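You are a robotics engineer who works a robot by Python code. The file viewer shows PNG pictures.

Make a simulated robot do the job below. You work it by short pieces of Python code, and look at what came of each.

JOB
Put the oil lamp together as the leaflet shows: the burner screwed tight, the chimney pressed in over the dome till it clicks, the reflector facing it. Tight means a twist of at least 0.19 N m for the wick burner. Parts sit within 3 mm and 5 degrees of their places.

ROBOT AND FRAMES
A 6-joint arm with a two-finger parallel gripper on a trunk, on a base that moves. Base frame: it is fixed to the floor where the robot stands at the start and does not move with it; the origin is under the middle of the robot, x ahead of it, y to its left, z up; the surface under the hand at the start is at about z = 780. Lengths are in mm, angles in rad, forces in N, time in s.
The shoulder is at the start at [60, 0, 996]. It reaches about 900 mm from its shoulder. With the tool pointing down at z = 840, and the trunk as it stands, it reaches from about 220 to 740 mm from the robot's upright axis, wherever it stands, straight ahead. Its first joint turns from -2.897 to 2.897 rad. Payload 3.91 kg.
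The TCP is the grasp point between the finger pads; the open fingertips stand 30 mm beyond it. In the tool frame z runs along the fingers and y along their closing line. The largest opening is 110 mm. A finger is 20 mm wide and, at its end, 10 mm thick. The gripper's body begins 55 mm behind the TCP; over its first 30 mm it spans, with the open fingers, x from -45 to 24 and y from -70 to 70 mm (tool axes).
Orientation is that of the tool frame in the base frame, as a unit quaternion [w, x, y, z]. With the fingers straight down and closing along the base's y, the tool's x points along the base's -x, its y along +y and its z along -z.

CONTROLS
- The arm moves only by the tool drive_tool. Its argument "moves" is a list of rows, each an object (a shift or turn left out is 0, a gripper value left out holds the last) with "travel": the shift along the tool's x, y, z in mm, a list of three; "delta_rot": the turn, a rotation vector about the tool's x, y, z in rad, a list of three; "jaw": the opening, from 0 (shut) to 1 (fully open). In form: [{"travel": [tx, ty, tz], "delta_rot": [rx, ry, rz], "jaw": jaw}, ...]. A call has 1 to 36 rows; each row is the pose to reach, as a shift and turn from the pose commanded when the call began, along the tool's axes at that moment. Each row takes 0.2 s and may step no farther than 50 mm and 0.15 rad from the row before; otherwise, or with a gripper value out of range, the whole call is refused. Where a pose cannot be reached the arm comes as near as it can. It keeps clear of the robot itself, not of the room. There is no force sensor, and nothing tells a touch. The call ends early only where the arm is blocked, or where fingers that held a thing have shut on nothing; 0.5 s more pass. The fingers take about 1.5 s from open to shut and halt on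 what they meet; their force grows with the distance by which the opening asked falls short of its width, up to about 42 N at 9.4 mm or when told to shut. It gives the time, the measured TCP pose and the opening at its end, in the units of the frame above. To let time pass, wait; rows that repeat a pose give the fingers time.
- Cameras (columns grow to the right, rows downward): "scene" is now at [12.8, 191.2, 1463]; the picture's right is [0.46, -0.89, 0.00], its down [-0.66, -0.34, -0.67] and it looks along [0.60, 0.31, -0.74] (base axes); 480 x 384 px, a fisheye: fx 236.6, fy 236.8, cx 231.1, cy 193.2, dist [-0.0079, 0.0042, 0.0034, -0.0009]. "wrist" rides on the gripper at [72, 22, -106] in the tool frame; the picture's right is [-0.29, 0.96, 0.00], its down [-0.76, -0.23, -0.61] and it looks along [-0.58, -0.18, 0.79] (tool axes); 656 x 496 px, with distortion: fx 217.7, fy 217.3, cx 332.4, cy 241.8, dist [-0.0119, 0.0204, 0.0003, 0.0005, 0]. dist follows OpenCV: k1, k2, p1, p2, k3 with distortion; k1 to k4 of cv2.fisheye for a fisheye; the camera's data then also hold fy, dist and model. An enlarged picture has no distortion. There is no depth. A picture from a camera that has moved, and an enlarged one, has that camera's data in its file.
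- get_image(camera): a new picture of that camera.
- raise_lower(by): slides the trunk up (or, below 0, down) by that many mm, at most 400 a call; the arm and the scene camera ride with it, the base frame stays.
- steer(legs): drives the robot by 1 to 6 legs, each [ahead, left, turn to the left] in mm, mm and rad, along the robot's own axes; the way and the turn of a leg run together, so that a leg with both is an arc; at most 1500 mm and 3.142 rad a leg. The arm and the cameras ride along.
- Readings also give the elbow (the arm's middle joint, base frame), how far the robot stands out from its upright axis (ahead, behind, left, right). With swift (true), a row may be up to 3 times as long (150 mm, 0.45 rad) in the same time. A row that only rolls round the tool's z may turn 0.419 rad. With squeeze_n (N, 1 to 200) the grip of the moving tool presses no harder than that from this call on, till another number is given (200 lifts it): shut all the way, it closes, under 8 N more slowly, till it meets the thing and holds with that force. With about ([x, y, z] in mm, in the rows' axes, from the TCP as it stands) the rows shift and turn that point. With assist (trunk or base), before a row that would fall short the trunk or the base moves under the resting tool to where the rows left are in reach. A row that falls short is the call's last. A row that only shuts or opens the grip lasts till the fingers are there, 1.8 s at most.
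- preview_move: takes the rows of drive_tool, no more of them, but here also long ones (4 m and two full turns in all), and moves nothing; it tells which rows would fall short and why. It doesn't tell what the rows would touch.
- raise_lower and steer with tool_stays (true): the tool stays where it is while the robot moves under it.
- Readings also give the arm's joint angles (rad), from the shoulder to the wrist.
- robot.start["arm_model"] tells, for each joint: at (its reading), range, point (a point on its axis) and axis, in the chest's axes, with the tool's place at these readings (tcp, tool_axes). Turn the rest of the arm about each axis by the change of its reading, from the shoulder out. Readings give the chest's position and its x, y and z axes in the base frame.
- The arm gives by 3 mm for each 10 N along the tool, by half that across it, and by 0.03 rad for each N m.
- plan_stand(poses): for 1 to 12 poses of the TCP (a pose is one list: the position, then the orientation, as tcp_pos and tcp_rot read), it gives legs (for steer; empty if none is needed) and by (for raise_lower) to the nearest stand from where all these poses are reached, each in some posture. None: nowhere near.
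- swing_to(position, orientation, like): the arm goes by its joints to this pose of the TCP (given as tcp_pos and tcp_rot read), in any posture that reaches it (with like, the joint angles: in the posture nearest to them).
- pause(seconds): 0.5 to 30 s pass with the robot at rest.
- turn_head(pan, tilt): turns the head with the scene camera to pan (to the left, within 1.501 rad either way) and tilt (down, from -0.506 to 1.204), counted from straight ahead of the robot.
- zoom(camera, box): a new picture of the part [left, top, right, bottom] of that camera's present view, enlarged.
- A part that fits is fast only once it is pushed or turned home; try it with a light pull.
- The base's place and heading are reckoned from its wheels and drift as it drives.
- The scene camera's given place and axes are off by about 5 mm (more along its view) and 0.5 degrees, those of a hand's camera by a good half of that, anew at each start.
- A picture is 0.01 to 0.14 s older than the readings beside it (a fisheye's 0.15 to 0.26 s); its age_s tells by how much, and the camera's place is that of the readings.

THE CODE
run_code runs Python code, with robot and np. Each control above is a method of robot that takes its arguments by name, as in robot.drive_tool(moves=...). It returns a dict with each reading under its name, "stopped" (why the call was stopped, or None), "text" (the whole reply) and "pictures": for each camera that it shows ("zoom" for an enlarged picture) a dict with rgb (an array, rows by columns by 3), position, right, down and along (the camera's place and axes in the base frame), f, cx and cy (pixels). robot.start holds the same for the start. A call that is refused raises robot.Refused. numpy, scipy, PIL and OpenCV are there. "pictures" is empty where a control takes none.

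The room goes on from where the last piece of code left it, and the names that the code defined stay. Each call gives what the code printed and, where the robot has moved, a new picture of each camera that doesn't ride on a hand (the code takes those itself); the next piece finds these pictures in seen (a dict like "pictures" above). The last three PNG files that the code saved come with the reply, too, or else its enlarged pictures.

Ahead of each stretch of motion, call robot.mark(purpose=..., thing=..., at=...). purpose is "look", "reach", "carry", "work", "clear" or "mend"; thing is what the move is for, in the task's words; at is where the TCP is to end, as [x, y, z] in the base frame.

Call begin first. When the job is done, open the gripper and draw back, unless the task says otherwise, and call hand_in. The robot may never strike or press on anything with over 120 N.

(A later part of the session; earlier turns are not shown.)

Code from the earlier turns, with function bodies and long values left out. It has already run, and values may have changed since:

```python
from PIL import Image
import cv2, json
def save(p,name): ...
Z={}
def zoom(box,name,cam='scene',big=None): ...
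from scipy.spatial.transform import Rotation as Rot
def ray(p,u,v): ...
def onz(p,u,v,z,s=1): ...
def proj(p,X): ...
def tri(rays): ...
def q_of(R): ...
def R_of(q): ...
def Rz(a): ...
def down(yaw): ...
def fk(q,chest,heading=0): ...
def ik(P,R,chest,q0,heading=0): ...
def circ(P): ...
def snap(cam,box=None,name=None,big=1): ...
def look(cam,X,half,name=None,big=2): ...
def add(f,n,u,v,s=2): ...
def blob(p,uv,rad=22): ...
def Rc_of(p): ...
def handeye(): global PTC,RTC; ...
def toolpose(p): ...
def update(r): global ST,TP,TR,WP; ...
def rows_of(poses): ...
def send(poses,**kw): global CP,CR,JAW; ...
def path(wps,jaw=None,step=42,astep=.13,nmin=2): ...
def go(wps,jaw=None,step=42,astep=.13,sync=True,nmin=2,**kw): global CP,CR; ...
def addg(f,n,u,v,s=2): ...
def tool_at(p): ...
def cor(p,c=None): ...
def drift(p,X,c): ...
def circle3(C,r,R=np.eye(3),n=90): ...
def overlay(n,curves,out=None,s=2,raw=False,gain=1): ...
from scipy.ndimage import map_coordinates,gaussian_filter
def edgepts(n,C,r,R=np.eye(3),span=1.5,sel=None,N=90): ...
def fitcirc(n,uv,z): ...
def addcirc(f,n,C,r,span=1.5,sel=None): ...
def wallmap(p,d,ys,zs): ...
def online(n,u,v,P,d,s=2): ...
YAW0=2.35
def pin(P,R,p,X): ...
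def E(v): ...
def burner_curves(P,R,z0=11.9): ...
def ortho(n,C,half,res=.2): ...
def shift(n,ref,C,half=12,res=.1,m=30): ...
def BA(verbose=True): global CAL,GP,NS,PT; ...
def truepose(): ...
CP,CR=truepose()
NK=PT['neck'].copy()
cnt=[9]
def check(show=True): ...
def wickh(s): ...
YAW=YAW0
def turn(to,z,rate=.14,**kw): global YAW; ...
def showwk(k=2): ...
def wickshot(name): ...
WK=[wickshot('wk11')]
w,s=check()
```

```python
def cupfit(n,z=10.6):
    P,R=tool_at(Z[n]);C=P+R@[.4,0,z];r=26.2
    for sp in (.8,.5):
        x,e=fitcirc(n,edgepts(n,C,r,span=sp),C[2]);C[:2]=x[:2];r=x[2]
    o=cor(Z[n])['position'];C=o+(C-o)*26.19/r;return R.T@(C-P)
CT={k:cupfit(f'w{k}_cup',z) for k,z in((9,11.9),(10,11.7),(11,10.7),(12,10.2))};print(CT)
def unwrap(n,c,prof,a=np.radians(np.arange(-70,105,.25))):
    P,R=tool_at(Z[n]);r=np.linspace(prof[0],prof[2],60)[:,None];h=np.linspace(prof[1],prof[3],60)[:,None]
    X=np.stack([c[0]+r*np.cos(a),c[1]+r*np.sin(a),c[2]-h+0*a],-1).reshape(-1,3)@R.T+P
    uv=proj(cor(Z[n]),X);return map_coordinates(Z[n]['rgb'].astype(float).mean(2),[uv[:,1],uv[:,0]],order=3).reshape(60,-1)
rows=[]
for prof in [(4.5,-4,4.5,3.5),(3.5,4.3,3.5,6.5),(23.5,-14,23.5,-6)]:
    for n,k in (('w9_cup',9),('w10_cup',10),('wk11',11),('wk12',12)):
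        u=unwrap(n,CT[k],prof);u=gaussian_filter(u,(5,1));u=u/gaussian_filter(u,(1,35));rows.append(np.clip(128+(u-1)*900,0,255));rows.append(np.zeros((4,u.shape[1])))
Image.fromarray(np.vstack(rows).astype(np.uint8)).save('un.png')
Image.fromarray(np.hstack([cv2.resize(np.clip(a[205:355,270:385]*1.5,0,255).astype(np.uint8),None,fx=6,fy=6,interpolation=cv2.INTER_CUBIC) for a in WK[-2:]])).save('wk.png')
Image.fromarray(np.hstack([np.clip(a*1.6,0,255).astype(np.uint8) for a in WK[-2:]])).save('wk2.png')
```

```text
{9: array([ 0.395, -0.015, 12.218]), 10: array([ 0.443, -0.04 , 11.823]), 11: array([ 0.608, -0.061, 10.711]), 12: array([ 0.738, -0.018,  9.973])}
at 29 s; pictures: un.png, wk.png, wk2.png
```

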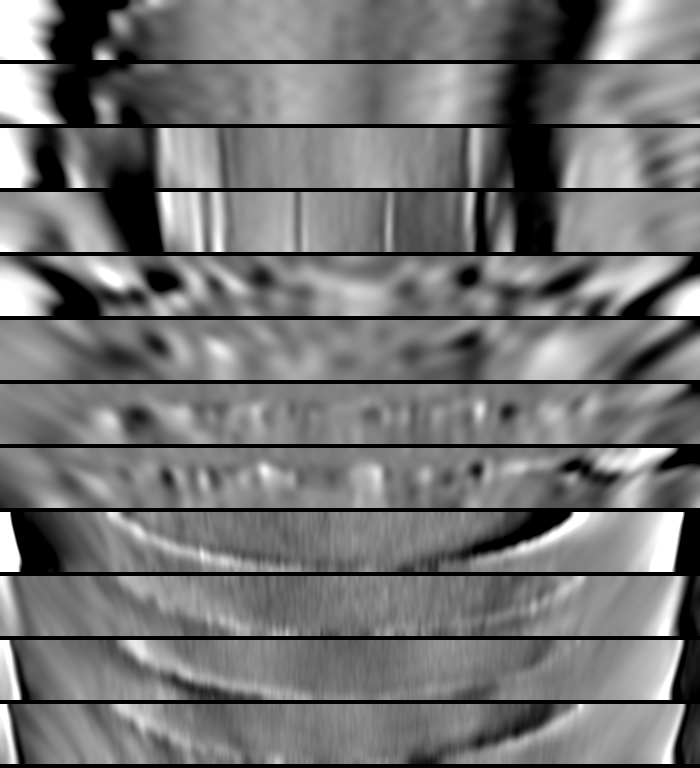

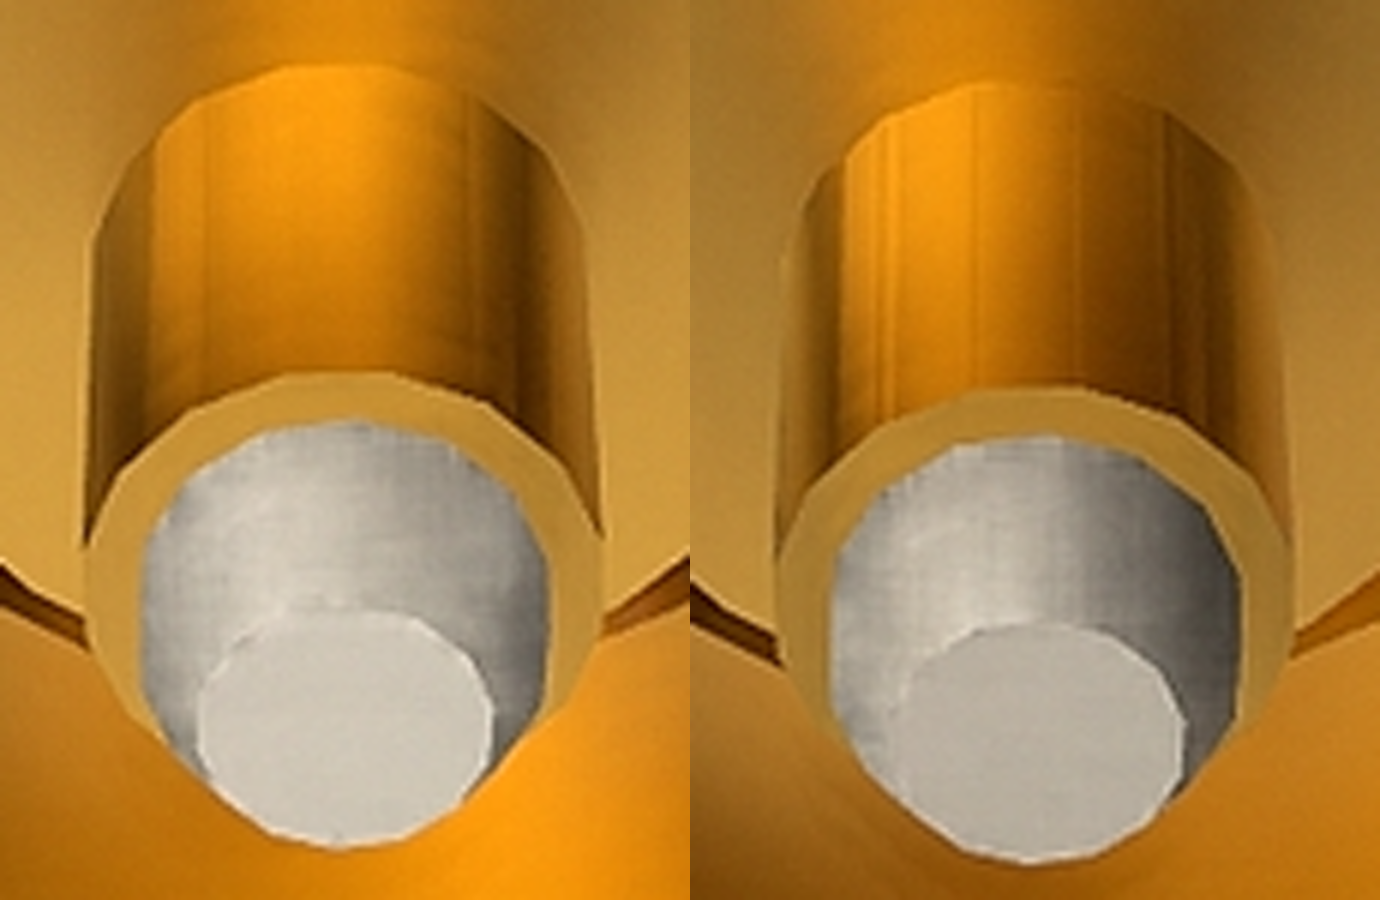

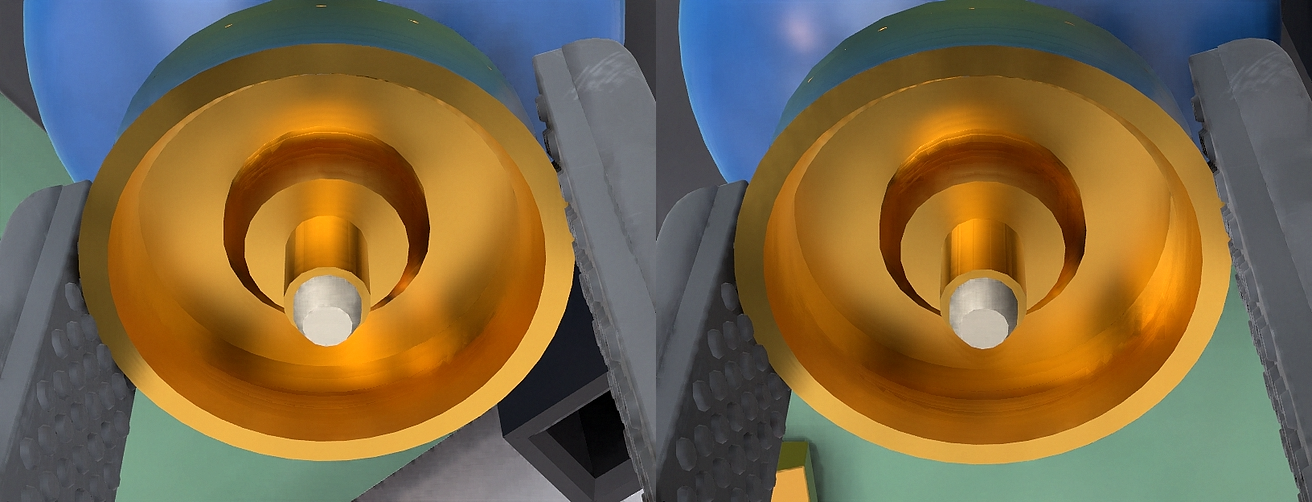

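```python
def pshift(a,b,box,m=4):
    x0,y0,x1,y1=[v//2 for v in box];A=cv2.resize(Z[a]['rgb'][y0:y1,x0:x1],None,fx=10,fy=10,interpolation=cv2.INTER_CUBIC);B=cv2.resize(Z[b]['rgb'][y0-m:y1+m,x0-m:x1+m],None,fx=10,fy=10,interpolation=cv2.INTER_CUBIC)
    r=cv2.matchTemplate(B,A,cv2.TM_CCOEFF_NORMED);i=np.unravel_index(r.argmax(),r.shape);return (np.array(i[::-1])/10-m)*2,round(float(r.max()),3)
for a,b in (('s9_font','s11_font'),('s10_font','s11_font'),('s11_font','s12_font')):
    print(a,b,'cup side',pshift(a,b,(345,430,425,530),6),'collar',pshift(a,b,(395,505,430,545),6),'font',pshift(a,b,(205,440,320,700)))
turn(-2.15,893.8)
w,s=check();print(wickh(s));WK.append(wickshot('wk13'));print(cupfit(w,9.6))
print('cup side',pshift('s12_font',s,(345,430,380,500)),pshift('s11_font',s,(470,490,520,550)),'font',pshift('s12_font',s,(205,440,320,700)))
def showwk(k=2): Image.fromarray(np.hstack([cv2.resize(np.clip(a[205:365,270:385]*1.5,0,255).astype(np.uint8),None,fx=5,fy=5,interpolation=cv2.INTER_CUBIC) for a in WK[-k:]])).save('wk.png')
showwk()
```

```text
s9_font s11_font cup side (array([-5. ,  5.4]), 0.973) collar (array([-3. ,  6.4]), 0.945) font (array([-1.4, -0.4]), 0.998)
s10_font s11_font cup side (array([-12. ,  -8.6]), 0.66) collar (array([2.4, 2.2]), 0.991) font (array([-0.6, -0.2]), 0.994)
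s11_font s12_font cup side (array([3.2, 3.2]), 0.889) collar (array([-1.4,  0.6]), 0.966) font (array([0.4, 0. ]), 0.999)
t 30.7 stopped None tcp [756.649 368.786 893.801] err [-0.599 -0.575  0.001] rot err [0.0009, -0.0013, 0.0034] grip 51.0 q [-0.168, 1.241, 0.0, 0.613, 0.002, 1.288, 2.314] chest [55.9, 260.0, 1076.1]
None w13_cup [756.888 369.045 881.901] 25.23 0.227
 cup in tool [ 0.33   0.052 11.9  ]
 base shift [(array([0.4, 0.3]), 0.995), (array([0.1, 0.4]), 0.991)]
((np.float64(30.37266049104991), array([-0.077, -0.696,  0.   ])), np.int32(76))
[0.362 0.003 9.182]
cup side (array([-7.6, -8. ]), 0.433) (array([-8.,  2.]), 0.95) font (array([-0.2,  0. ]), 0.997)
at 31 s; pictures: scene, w13_cup.png, s13_font.png, wk.png
```

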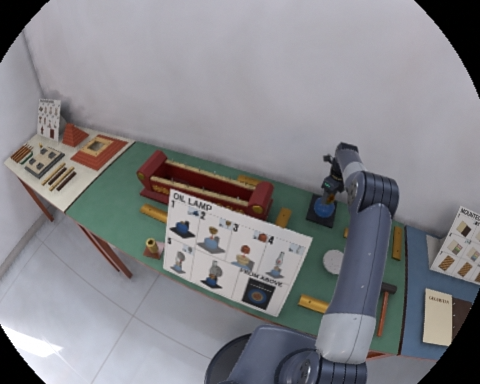

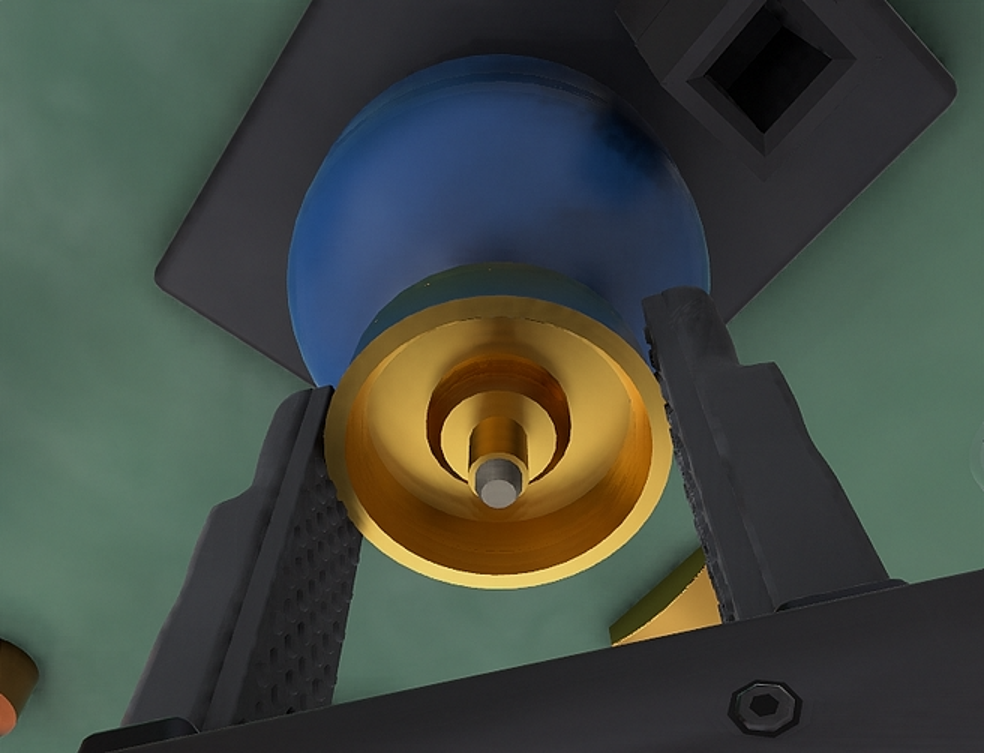

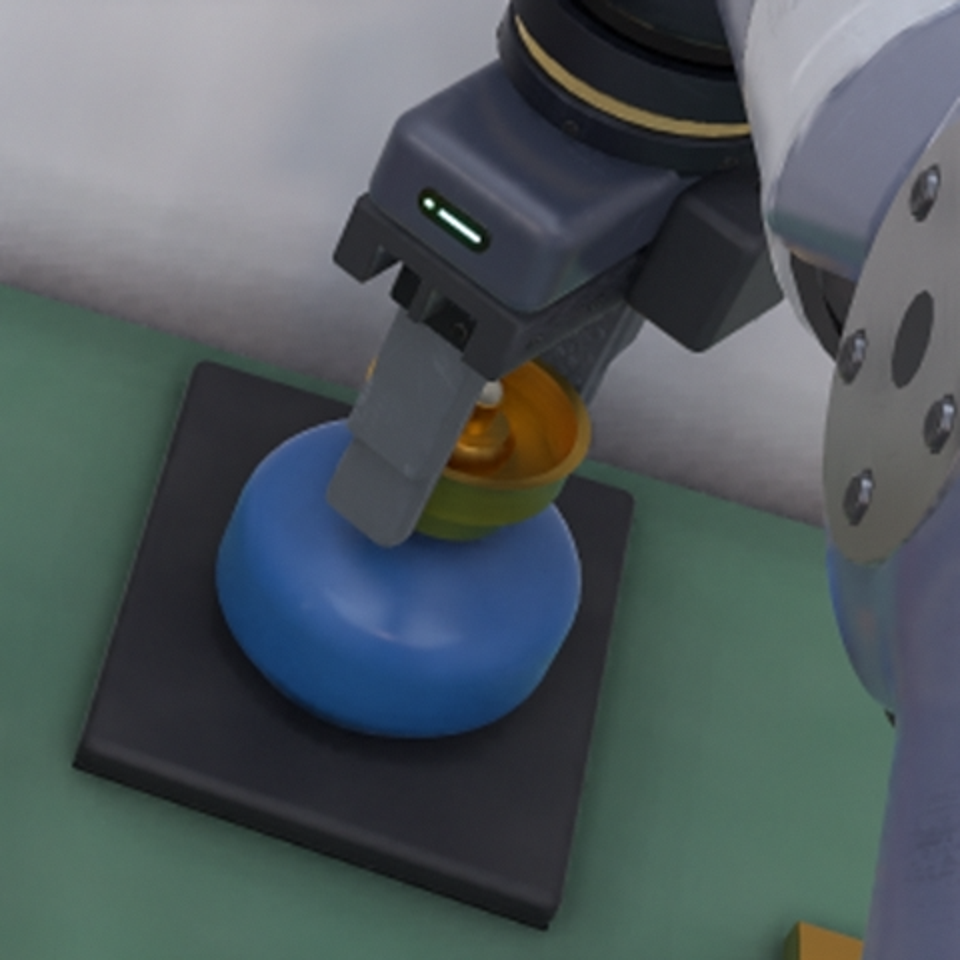

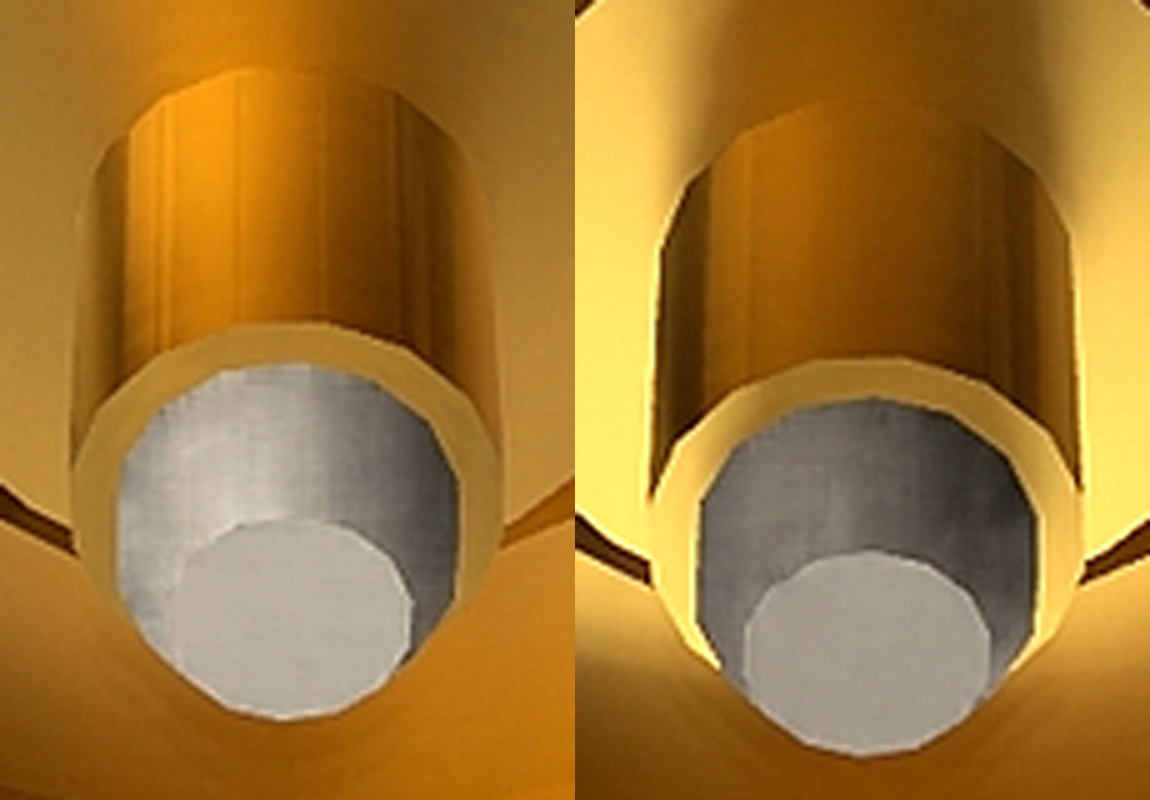

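```python
def rows_of(poses):
    out=[];prev=np.zeros(3)
    for P,R,j in poses:
        rv=Rot.from_matrix(CR.T@R).as_rotvec();a=np.linalg.norm(rv)
        if a>1e-6:
            alt=rv*(1-2*np.pi/a)
            if np.linalg.norm(alt-prev)<np.linalg.norm(rv-prev): rv=alt
        prev=rv
        d={'travel':np.round(CR.T@(P-CP),3).tolist(),'delta_rot':np.round(rv,6).tolist()}
        if j is not None:d['jaw']=float(np.clip(j,0,1))
        out.append(d)
    return out
def rewind(to=YAW0):
    global YAW
    n=int(np.ceil(abs(to-YAW)/.36))
    ps=[(CP,CR,.6)]+[(CP,down(YAW+(to-YAW)*k/n),.6) for k in range(1,n+1)];YAW=to
    send(ps)
rewind()
w,s=check();print(wickh(s));WK.append(wickshot('wk14'));print(cupfit(w,8.6))
print('cup side',pshift('s9_font',s,(345,330,480,530),8),pshift('s11_font',s,(350,400,490,530),8),'font',pshift('s11_font',s,(205,440,320,700)))
```

```text
t 34.2 stopped None tcp [757.083 369.234 893.715] err [-0.164 -0.126 -0.085] rot err [0.0048, 0.0019, 0.0073] grip 66.5 q [-0.168, 1.244, 0.0, 0.607, 0.005, 1.29, -2.19] chest [56.3, 260.0, 1076.1]
None w14_cup [755.912 370.761 881.813] 25.83 0.229
 cup in tool [-1.851 -0.23  11.912]
 base shift [(array([0.5, 0. ]), 0.995), (array([0.2, 0.1]), 0.991)]
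((np.float64(30.38144205974468), array([0.027, 0.246, 0.   ])), np.int32(151))
[-0.131  0.266  6.685]
cup side (array([-3. ,  8.6]), 0.953) (array([0.6, 1.6]), 0.973) font (array([1.2, 0.2]), 0.998)
at 34 s; pictures: scene, w14_cup.png, s14_font.png
```

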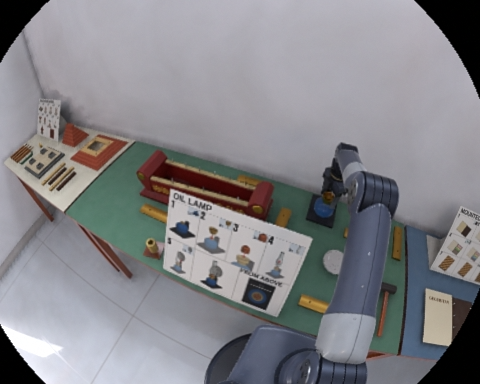

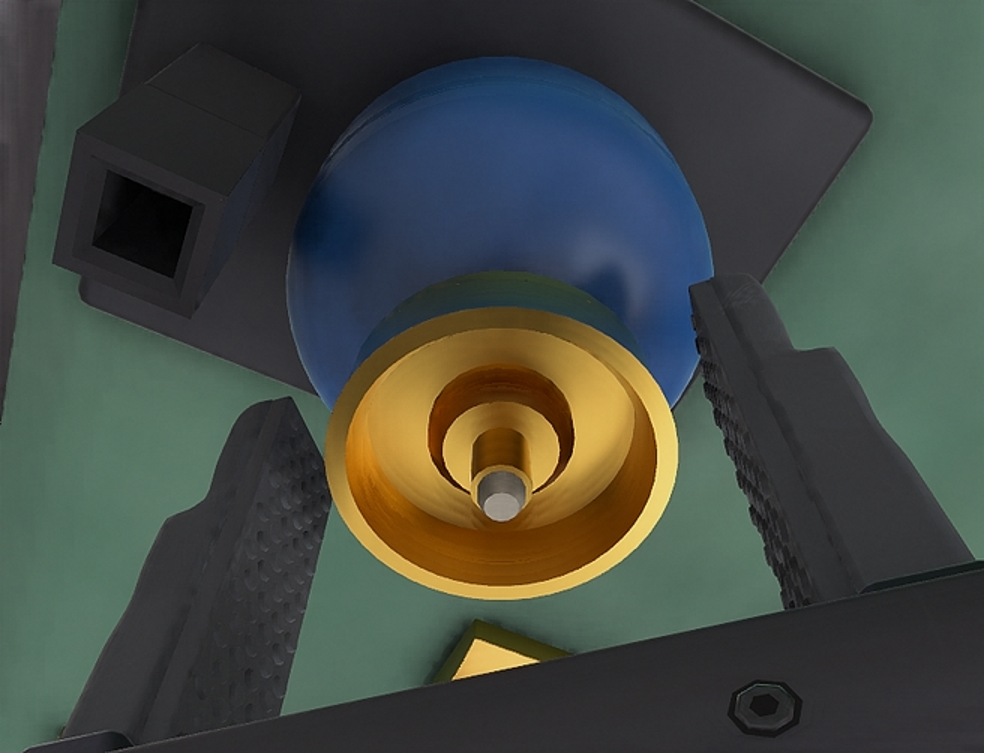

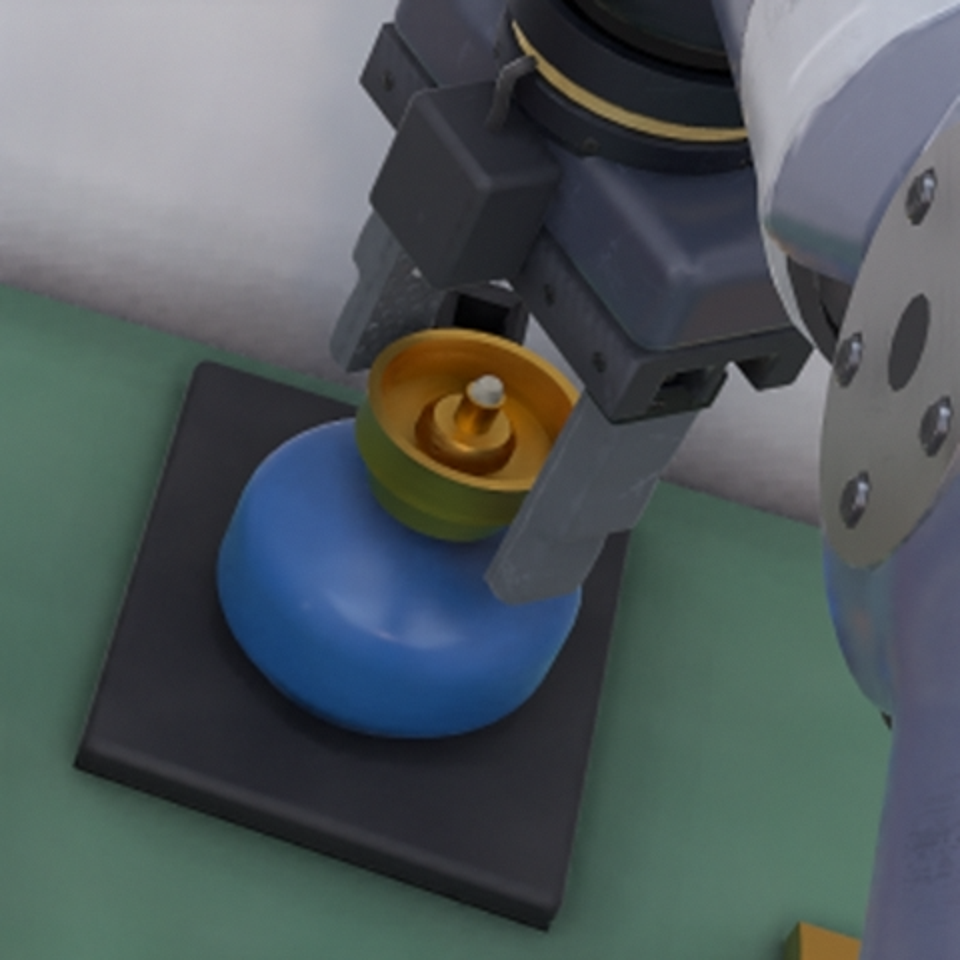

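```python
send([(CP,CR,0.0)],squeeze_n=5)
WK.append(wickshot('wk14b'))
turn(0.0,892.0)
w,s=check();print(wickh(s));WK.append(wickshot('wk15'));print(cupfit(w,6.6))
print('cup',pshift('s14_font',s,(400,340,500,545),8),'font',pshift('s14_font',s,(205,480,320,700)))
showwk()
```

```text
t 35.5 stopped None tcp [756.49  368.747 892.058] err [-0.758 -0.613 -1.742] rot err [0.0026, -0.0011, 0.0061] grip 51.8 q [-0.168, 1.243, 0.0, 0.614, 0.005, 1.283, -2.19] chest [56.1, 259.9, 1076.1]
t 39.3 stopped None tcp [757.419 369.766 892.564] err [0.171 0.406 0.564] rot err [0.0012, 0.0032, 0.0031] grip 51.8 q [-0.168, 1.248, 0.0, 0.606, 0.003, 1.288, 0.166] chest [56.4, 259.8, 1076.1]
None w15_cup [758.68  369.463 880.666] 25.82 0.228
 cup in tool [-1.298 -0.322 11.894]
 base shift [(array([0.4, 0. ]), 0.995), (array([0.1, 0. ]), 0.992)]
((np.float64(29.47160378804899), array([-0.05 , -0.457,  0.   ])), np.int32(146))
[ 0.629 -0.065  6.483]
cup (array([-1.4,  2. ]), 0.933) font (array([-1.2,  0. ]), 0.995)
at 39 s; pictures: scene, w15_cup.png, s15_font.png, wk.png
```

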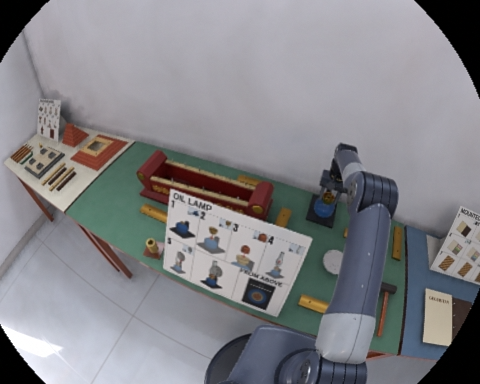

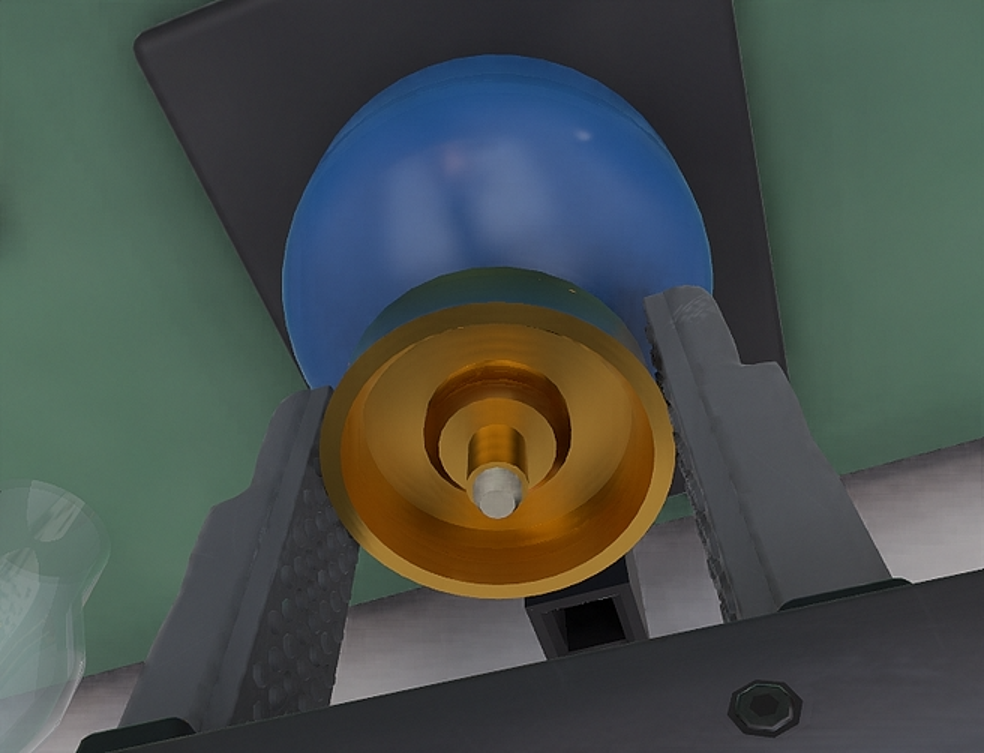

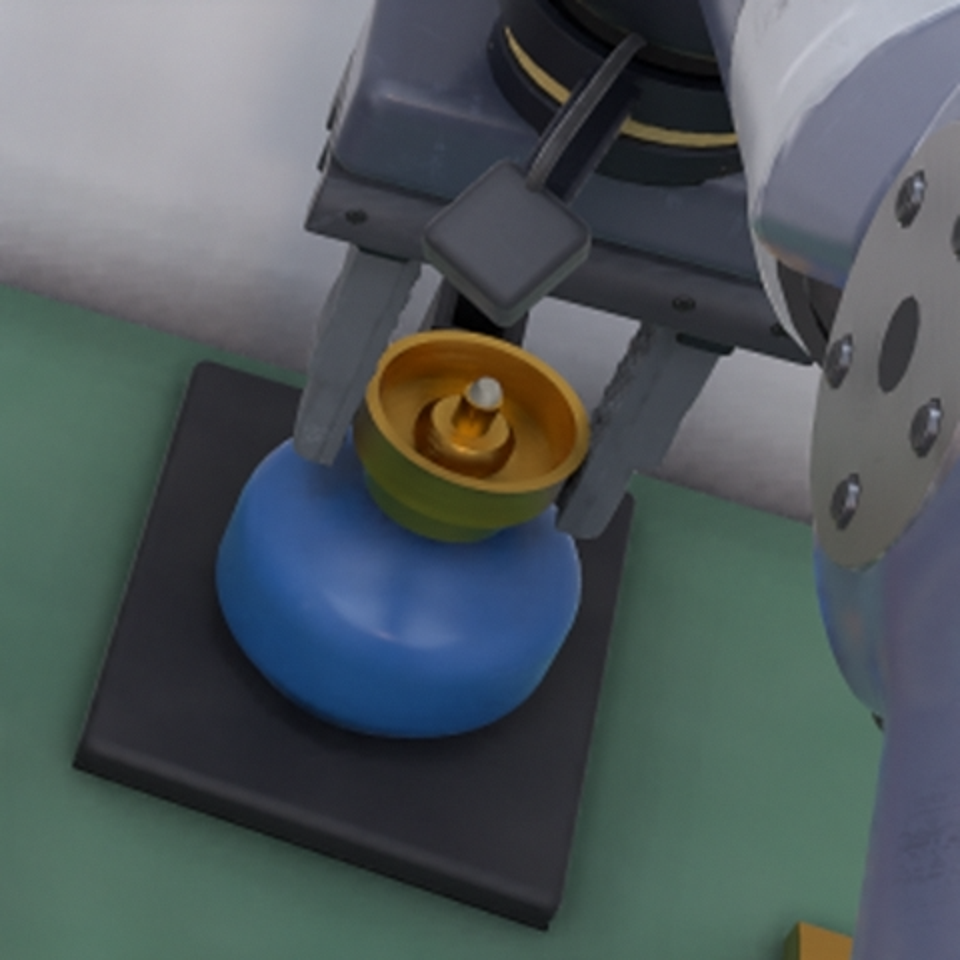

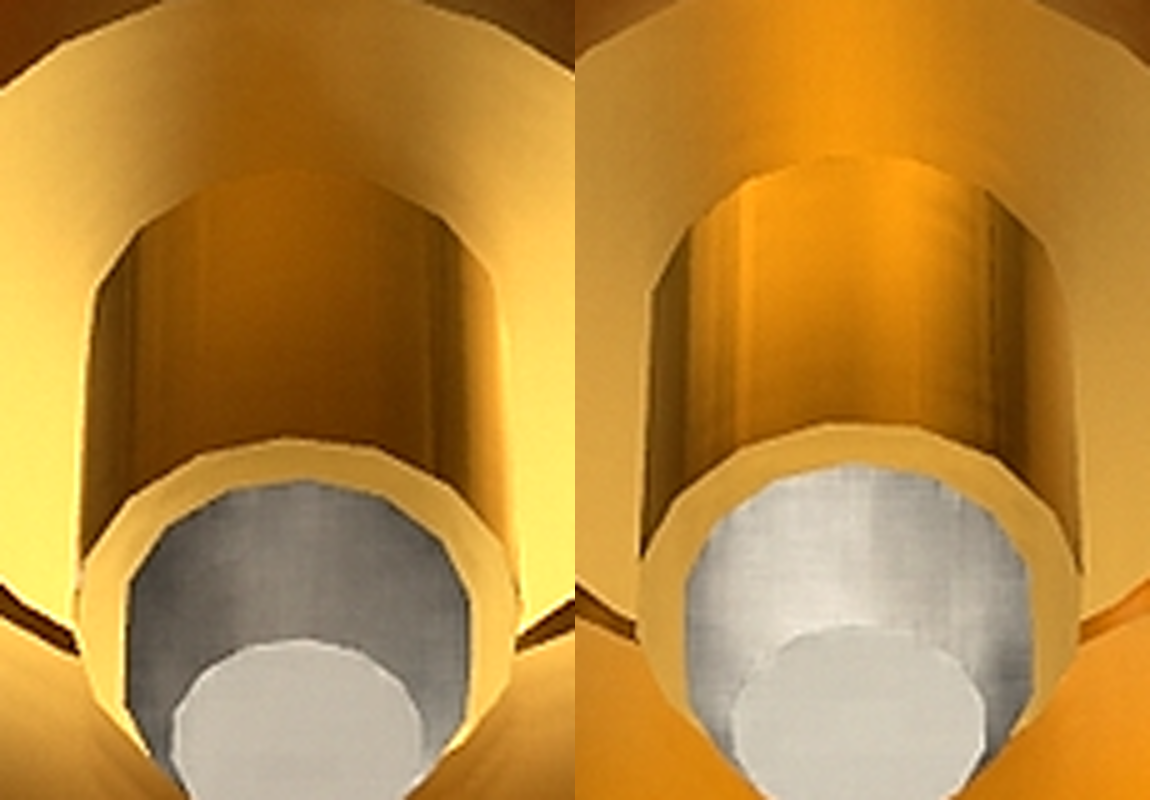

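```python
def phase(n,c,rh=((4.55,4.3),(7.95,-4.0),(2.45,8.2))):
    P,R=tool_at(Z[n]);out=[]
    for r,h in rh:
        C=P+R@(np.array(c)-[0,0,h]);p=cor(Z[n])
        for sp in (.6,.3,.2):
            uv=edgepts(n,C,r,span=sp,N=256);x,e=fitcirc(n,uv,C[2]);C[:2]=x[:2];r=x[2]
        Q=(np.array([onz(p,u,v,C[2]) for u,v in uv])-C)@R;a=np.arctan2(Q[:,1],Q[:,0]);d=np.clip(np.hypot(Q[:,0],Q[:,1])-r,-.12,.12)
        N=max(range(12,26),key=lambda N:abs((d*np.exp(1j*N*a)).mean()));z=(d*np.exp(1j*N*a)).mean()
        out.append((round(float(r),2),N,round(float(np.degrees(np.angle(z))/N),1),round(float(abs(z)),3)))
    return out
for n,c in (('wk11',CT[11]),('wk12',CT[12]),('wk13',[.36,0,9.2]),('wk14b',[-.13,.1,6.7]),('wk15',[.63,-.07,6.5])): print(n,phase(n,c))
send([(CP,CR,0.0)]+[(CP,down(-.05*k),0.0) for k in range(1,5)],squeeze_n=9);YAW=-.2
w,s=check();print(wickh(s));WK.append(wickshot('wk16'));c=cupfit(w,6.5);print(c,phase('wk16',c))
print('cup',pshift('s15_font',s,(400,340,500,545),8),'font',pshift('s15_font',s,(205,480,320,700)))
showwk()
```

```text
wk11 [(4.52, 16, 5.2, 0.015), (8.22, 23, 7.3, 0.015), (2.52, 14, -3.8, 0.012)]
wk12 [(4.5, 17, 4.8, 0.014), (8.23, 14, -12.1, 0.015), (2.51, 12, -9.1, 0.01)]
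wk13 [(4.53, 16, 3.8, 0.015), (8.08, 13, 11.0, 0.013), (2.52, 13, -9.1, 0.008)]
wk14b [(4.52, 15, 11.9, 0.009), (8.15, 25, 0.3, 0.012), (2.51, 14, -5.0, 0.012)]
wk15 [(4.48, 17, 8.8, 0.012), (8.27, 14, 1.4, 0.015), (2.52, 14, -12.5, 0.011)]
t 40.5 stopped None tcp [758.539 368.92  890.097] err [ 1.292 -0.44  -1.903] rot err [-0.0006, -0.0008, 0.0058] grip 51.8 q [-0.169, 1.244, 0.0, 0.616, 0.0, 1.278, 0.363] chest [56.4, 259.8, 1076.1]
None w16_cup [758.934 367.933 878.196] 26.84 0.298
 cup in tool [-0.568 -0.887 11.901]
 base shift [(array([0.5, 0.1]), 0.995), (array([0.3, 0.1]), 0.992)]
((np.float64(29.498877536147432), array([-0.003, -0.032,  0.   ])), np.int32(158))
[ 0.435 -0.077  6.24 ] [(4.51, 16, 7.4, 0.013), (8.13, 16, -0.8, 0.022), (2.51, 14, -11.3, 0.009)]
cup (array([-0.4,  0. ]), 0.987) font (array([ 0. , -0.2]), 0.998)
at 40 s; pictures: scene, w16_cup.png, s16_font.png, wk.png
```

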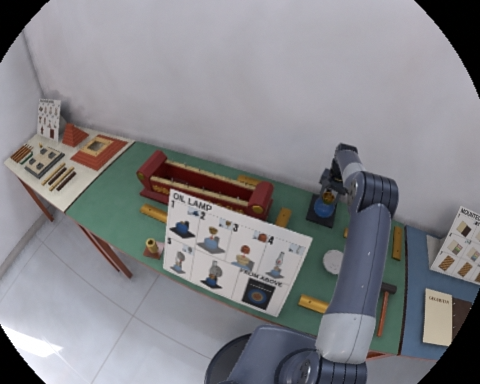

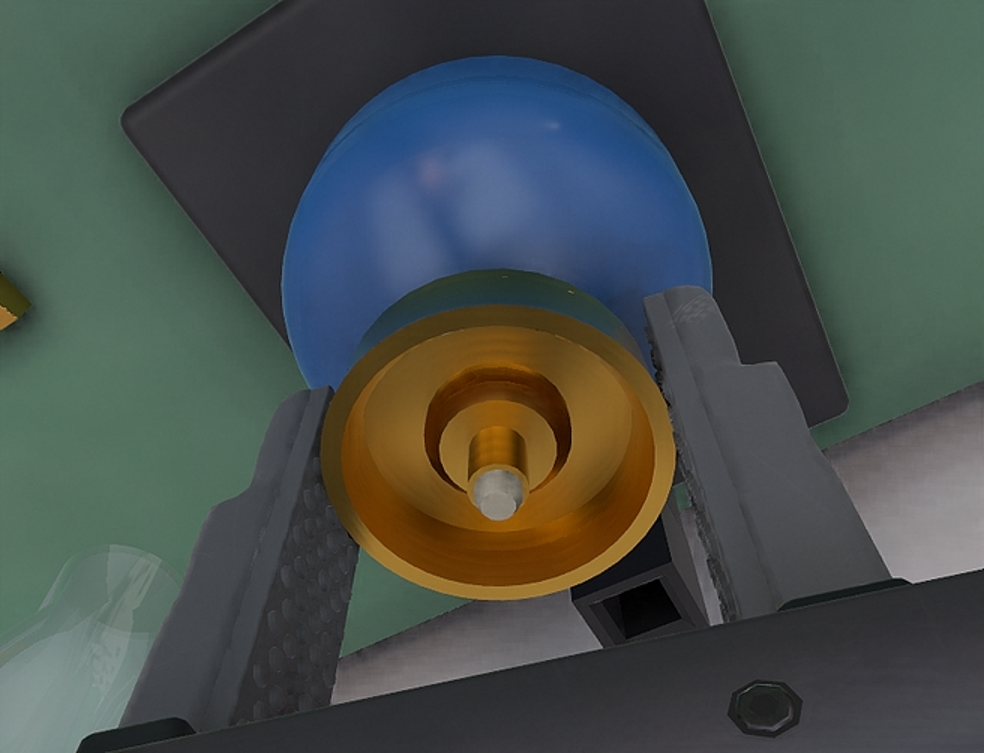

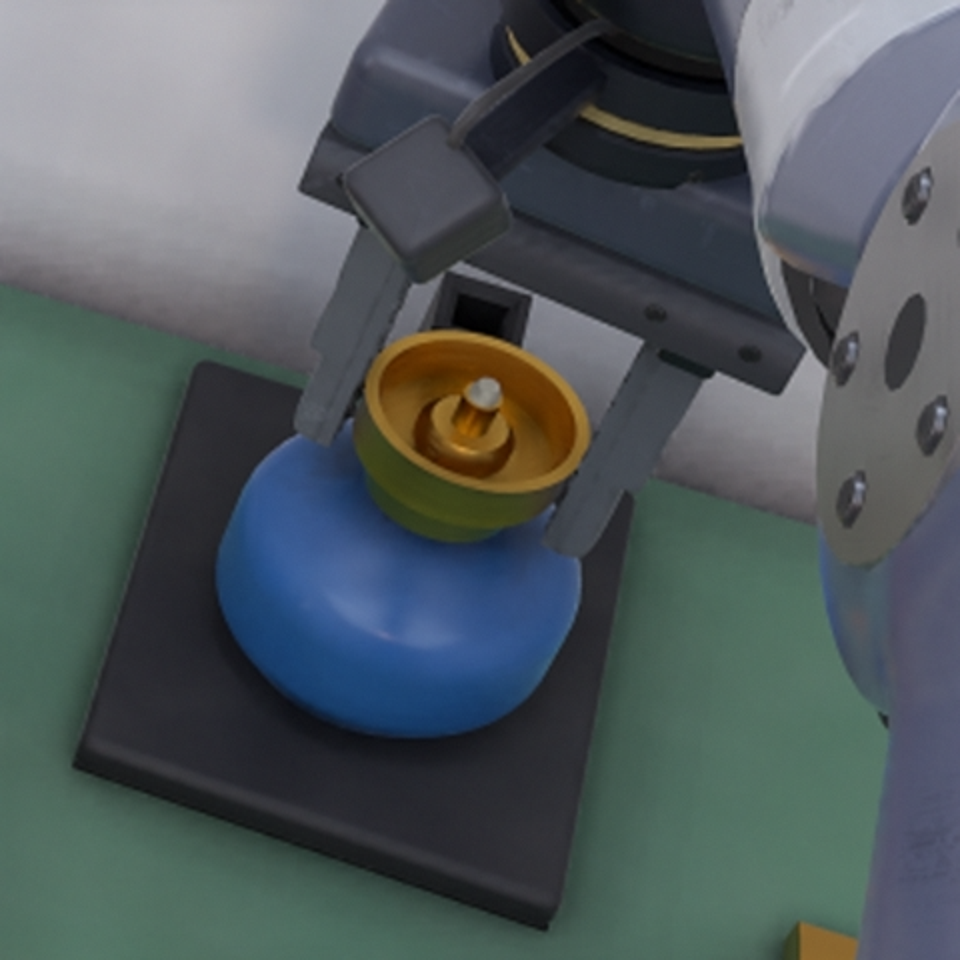

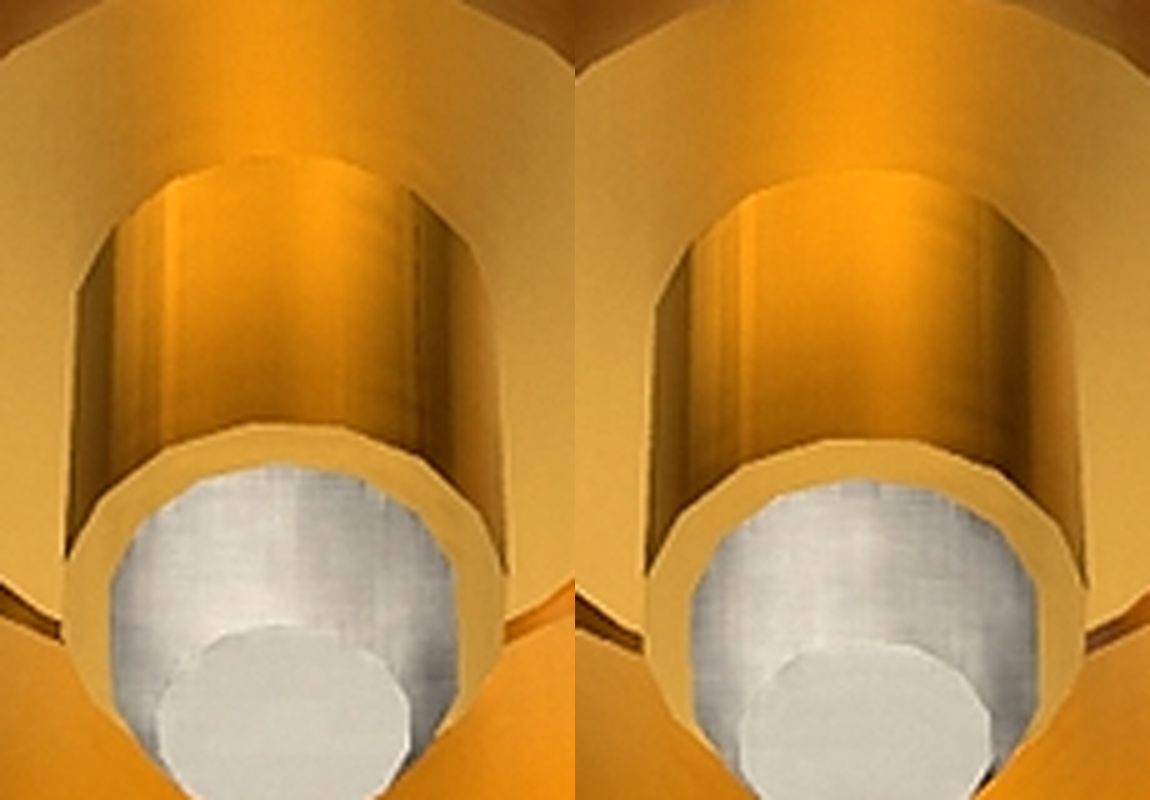

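```python
def phase(n,c):
    P,R=tool_at(Z[n]);out=[]
    for r,h,N,sel in ((4.5,4.3,16,lambda a:(a<95)|(a>300)),(2.5,8.2,14,lambda a:(a>60)&(a<335))):
        C=P+R@(np.array(c)-[0,0,h]);p=cor(Z[n])
        for sp in (.6,.35,.25):
            uv=edgepts(n,C,r,R,span=sp,N=400,sel=sel);x,e=fitcirc(n,uv,C[2]);C[:2]=x[:2];r=x[2]
        Q=(np.array([onz(p,u,v,C[2]) for u,v in uv])-C)@R;a=np.arctan2(Q[:,1],Q[:,0]);d=np.clip(np.hypot(Q[:,0],Q[:,1])-r,-.1,.1)
        z=(d*np.exp(1j*N*a)).mean();out.append((N,round(float(np.degrees(np.angle(z))/N),1),round(float(abs(z)),3)))
    return out
for n,c in (('wk11',CT[11]),('wk12',CT[12]),('wk13',[.36,0,9.2]),('wk14b',[-.13,.1,6.7]),('wk15',[.63,-.07,6.5]),('wk16',[.43,-.07,6.24])): print(n,phase(n,c))
CZ=[6.2]
def check(show=True):
    k=cnt[0];cnt[0]+=1;w,s=f'w{k}_cup',f's{k}_font'
    snap('wrist',[212,118,450,298],w,0);look('scene',[758,369,865],20,s,2 if show else 0)
    WK.append(wickshot(f'wk{k}'));c=cupfit(w,CZ[-1]);CZ.append(c[2])
    print(k,'cup',c,'phase',phase(f'wk{k}',c),'wick',wickh(s))
    print(' base shift',[shift(s,'s7_font',C) for C in (PT['bFL']+[2,-2,4],[835,431,792])]);showwk()
turn(-0.8,891.8,rate=.1);check()
```

```text
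wk11 [(16, -2.2, 0.006), (14, -3.6, 0.013)]
wk12 [(16, -1.4, 0.004), (14, -11.1, 0.007)]
wk13 [(16, -3.8, 0.005), (14, -4.9, 0.006)]
wk14b [(16, -7.3, 0.024), (14, -4.9, 0.012)]
wk15 [(16, -9.6, 0.008), (14, -11.9, 0.01)]
wk16 [(16, -9.2, 0.007), (14, -12.0, 0.008)]
t 42.2 stopped None tcp [757.247 369.786 891.328] err [-0.001  0.426 -0.472] rot err [0.0047, -0.0006, 0.0049] grip 51.8 q [-0.168, 1.244, 0.0, 0.616, 0.005, 1.279, 0.962] chest [56.2, 260.0, 1076.1]
17 cup [-0.069 -0.04   6.269] phase [(16, -9.9, 0.004), (14, -12.2, 0.007)] wick ((np.float64(29.42235800766995), array([0.021, 0.193, 0.   ])), np.int32(152))
 base shift [(array([0.5, 0.1]), 0.995), (array([0.3, 0.1]), 0.992)]
at 42 s; pictures: scene, s17_font.png, wk.png
```

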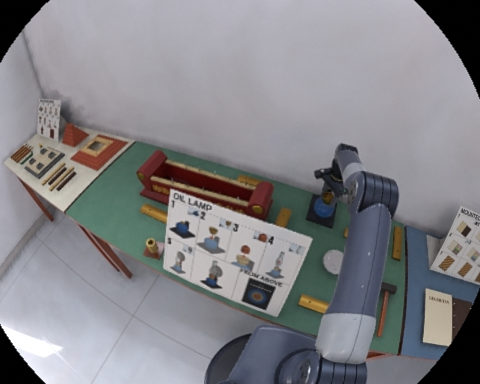

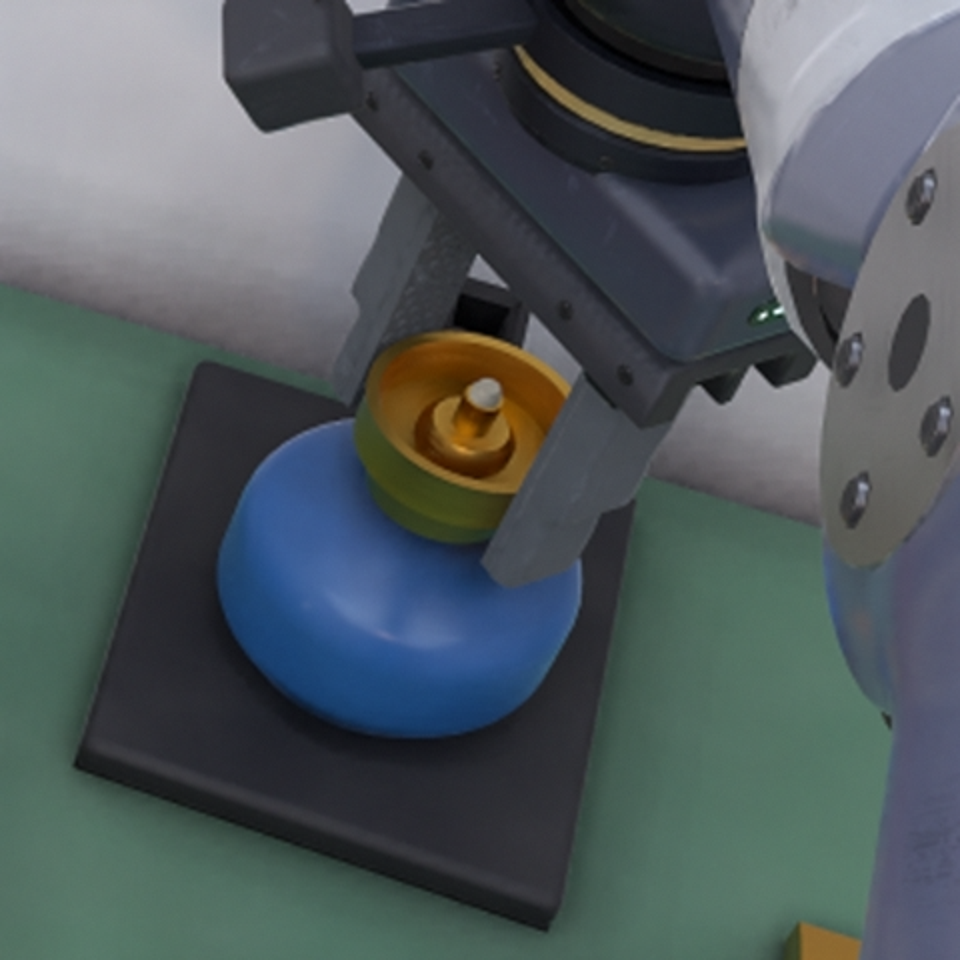

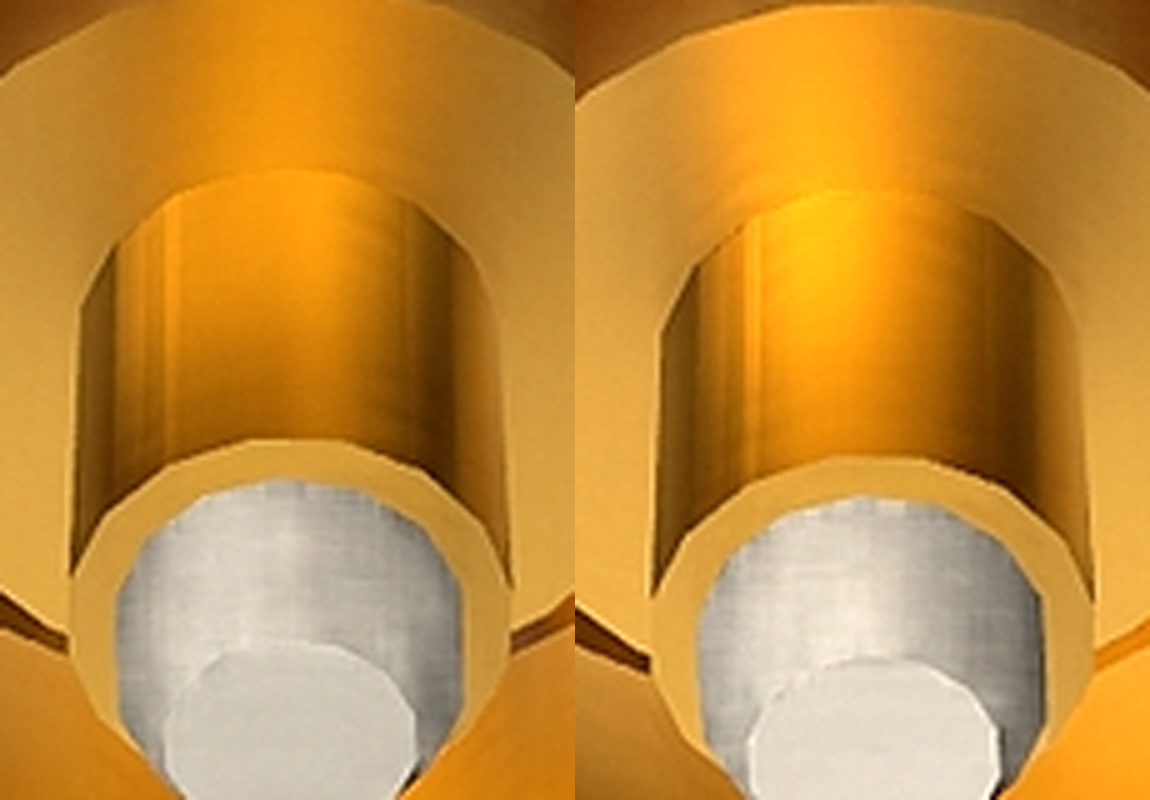

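```python
turn(-2.15,891.3,rate=.13,squeeze_n=6);check()
```

```text
t 44.7 stopped None tcp [757.074 368.002 890.666] err [-0.174 -1.358 -0.634] rot err [-0.0014, -0.0004, 0.0058] grip 51.8 q [-0.169, 1.244, 0.0, 0.616, -0.002, 1.278, 2.314] chest [56.2, 260.0, 1076.1]
18 cup [ 0.068 -0.002  6.058] phase [(16, 10.7, 0.003), (14, 11.3, 0.006)] wick ((np.float64(27.857451988954125), array([-0.178, -1.584, -0.   ])), np.int32(48))
 base shift [(array([0.5, 0.1]), 0.995), (array([0.3, 0.2]), 0.991)]
at 45 s; pictures: scene, s18_font.png, wk.png
```

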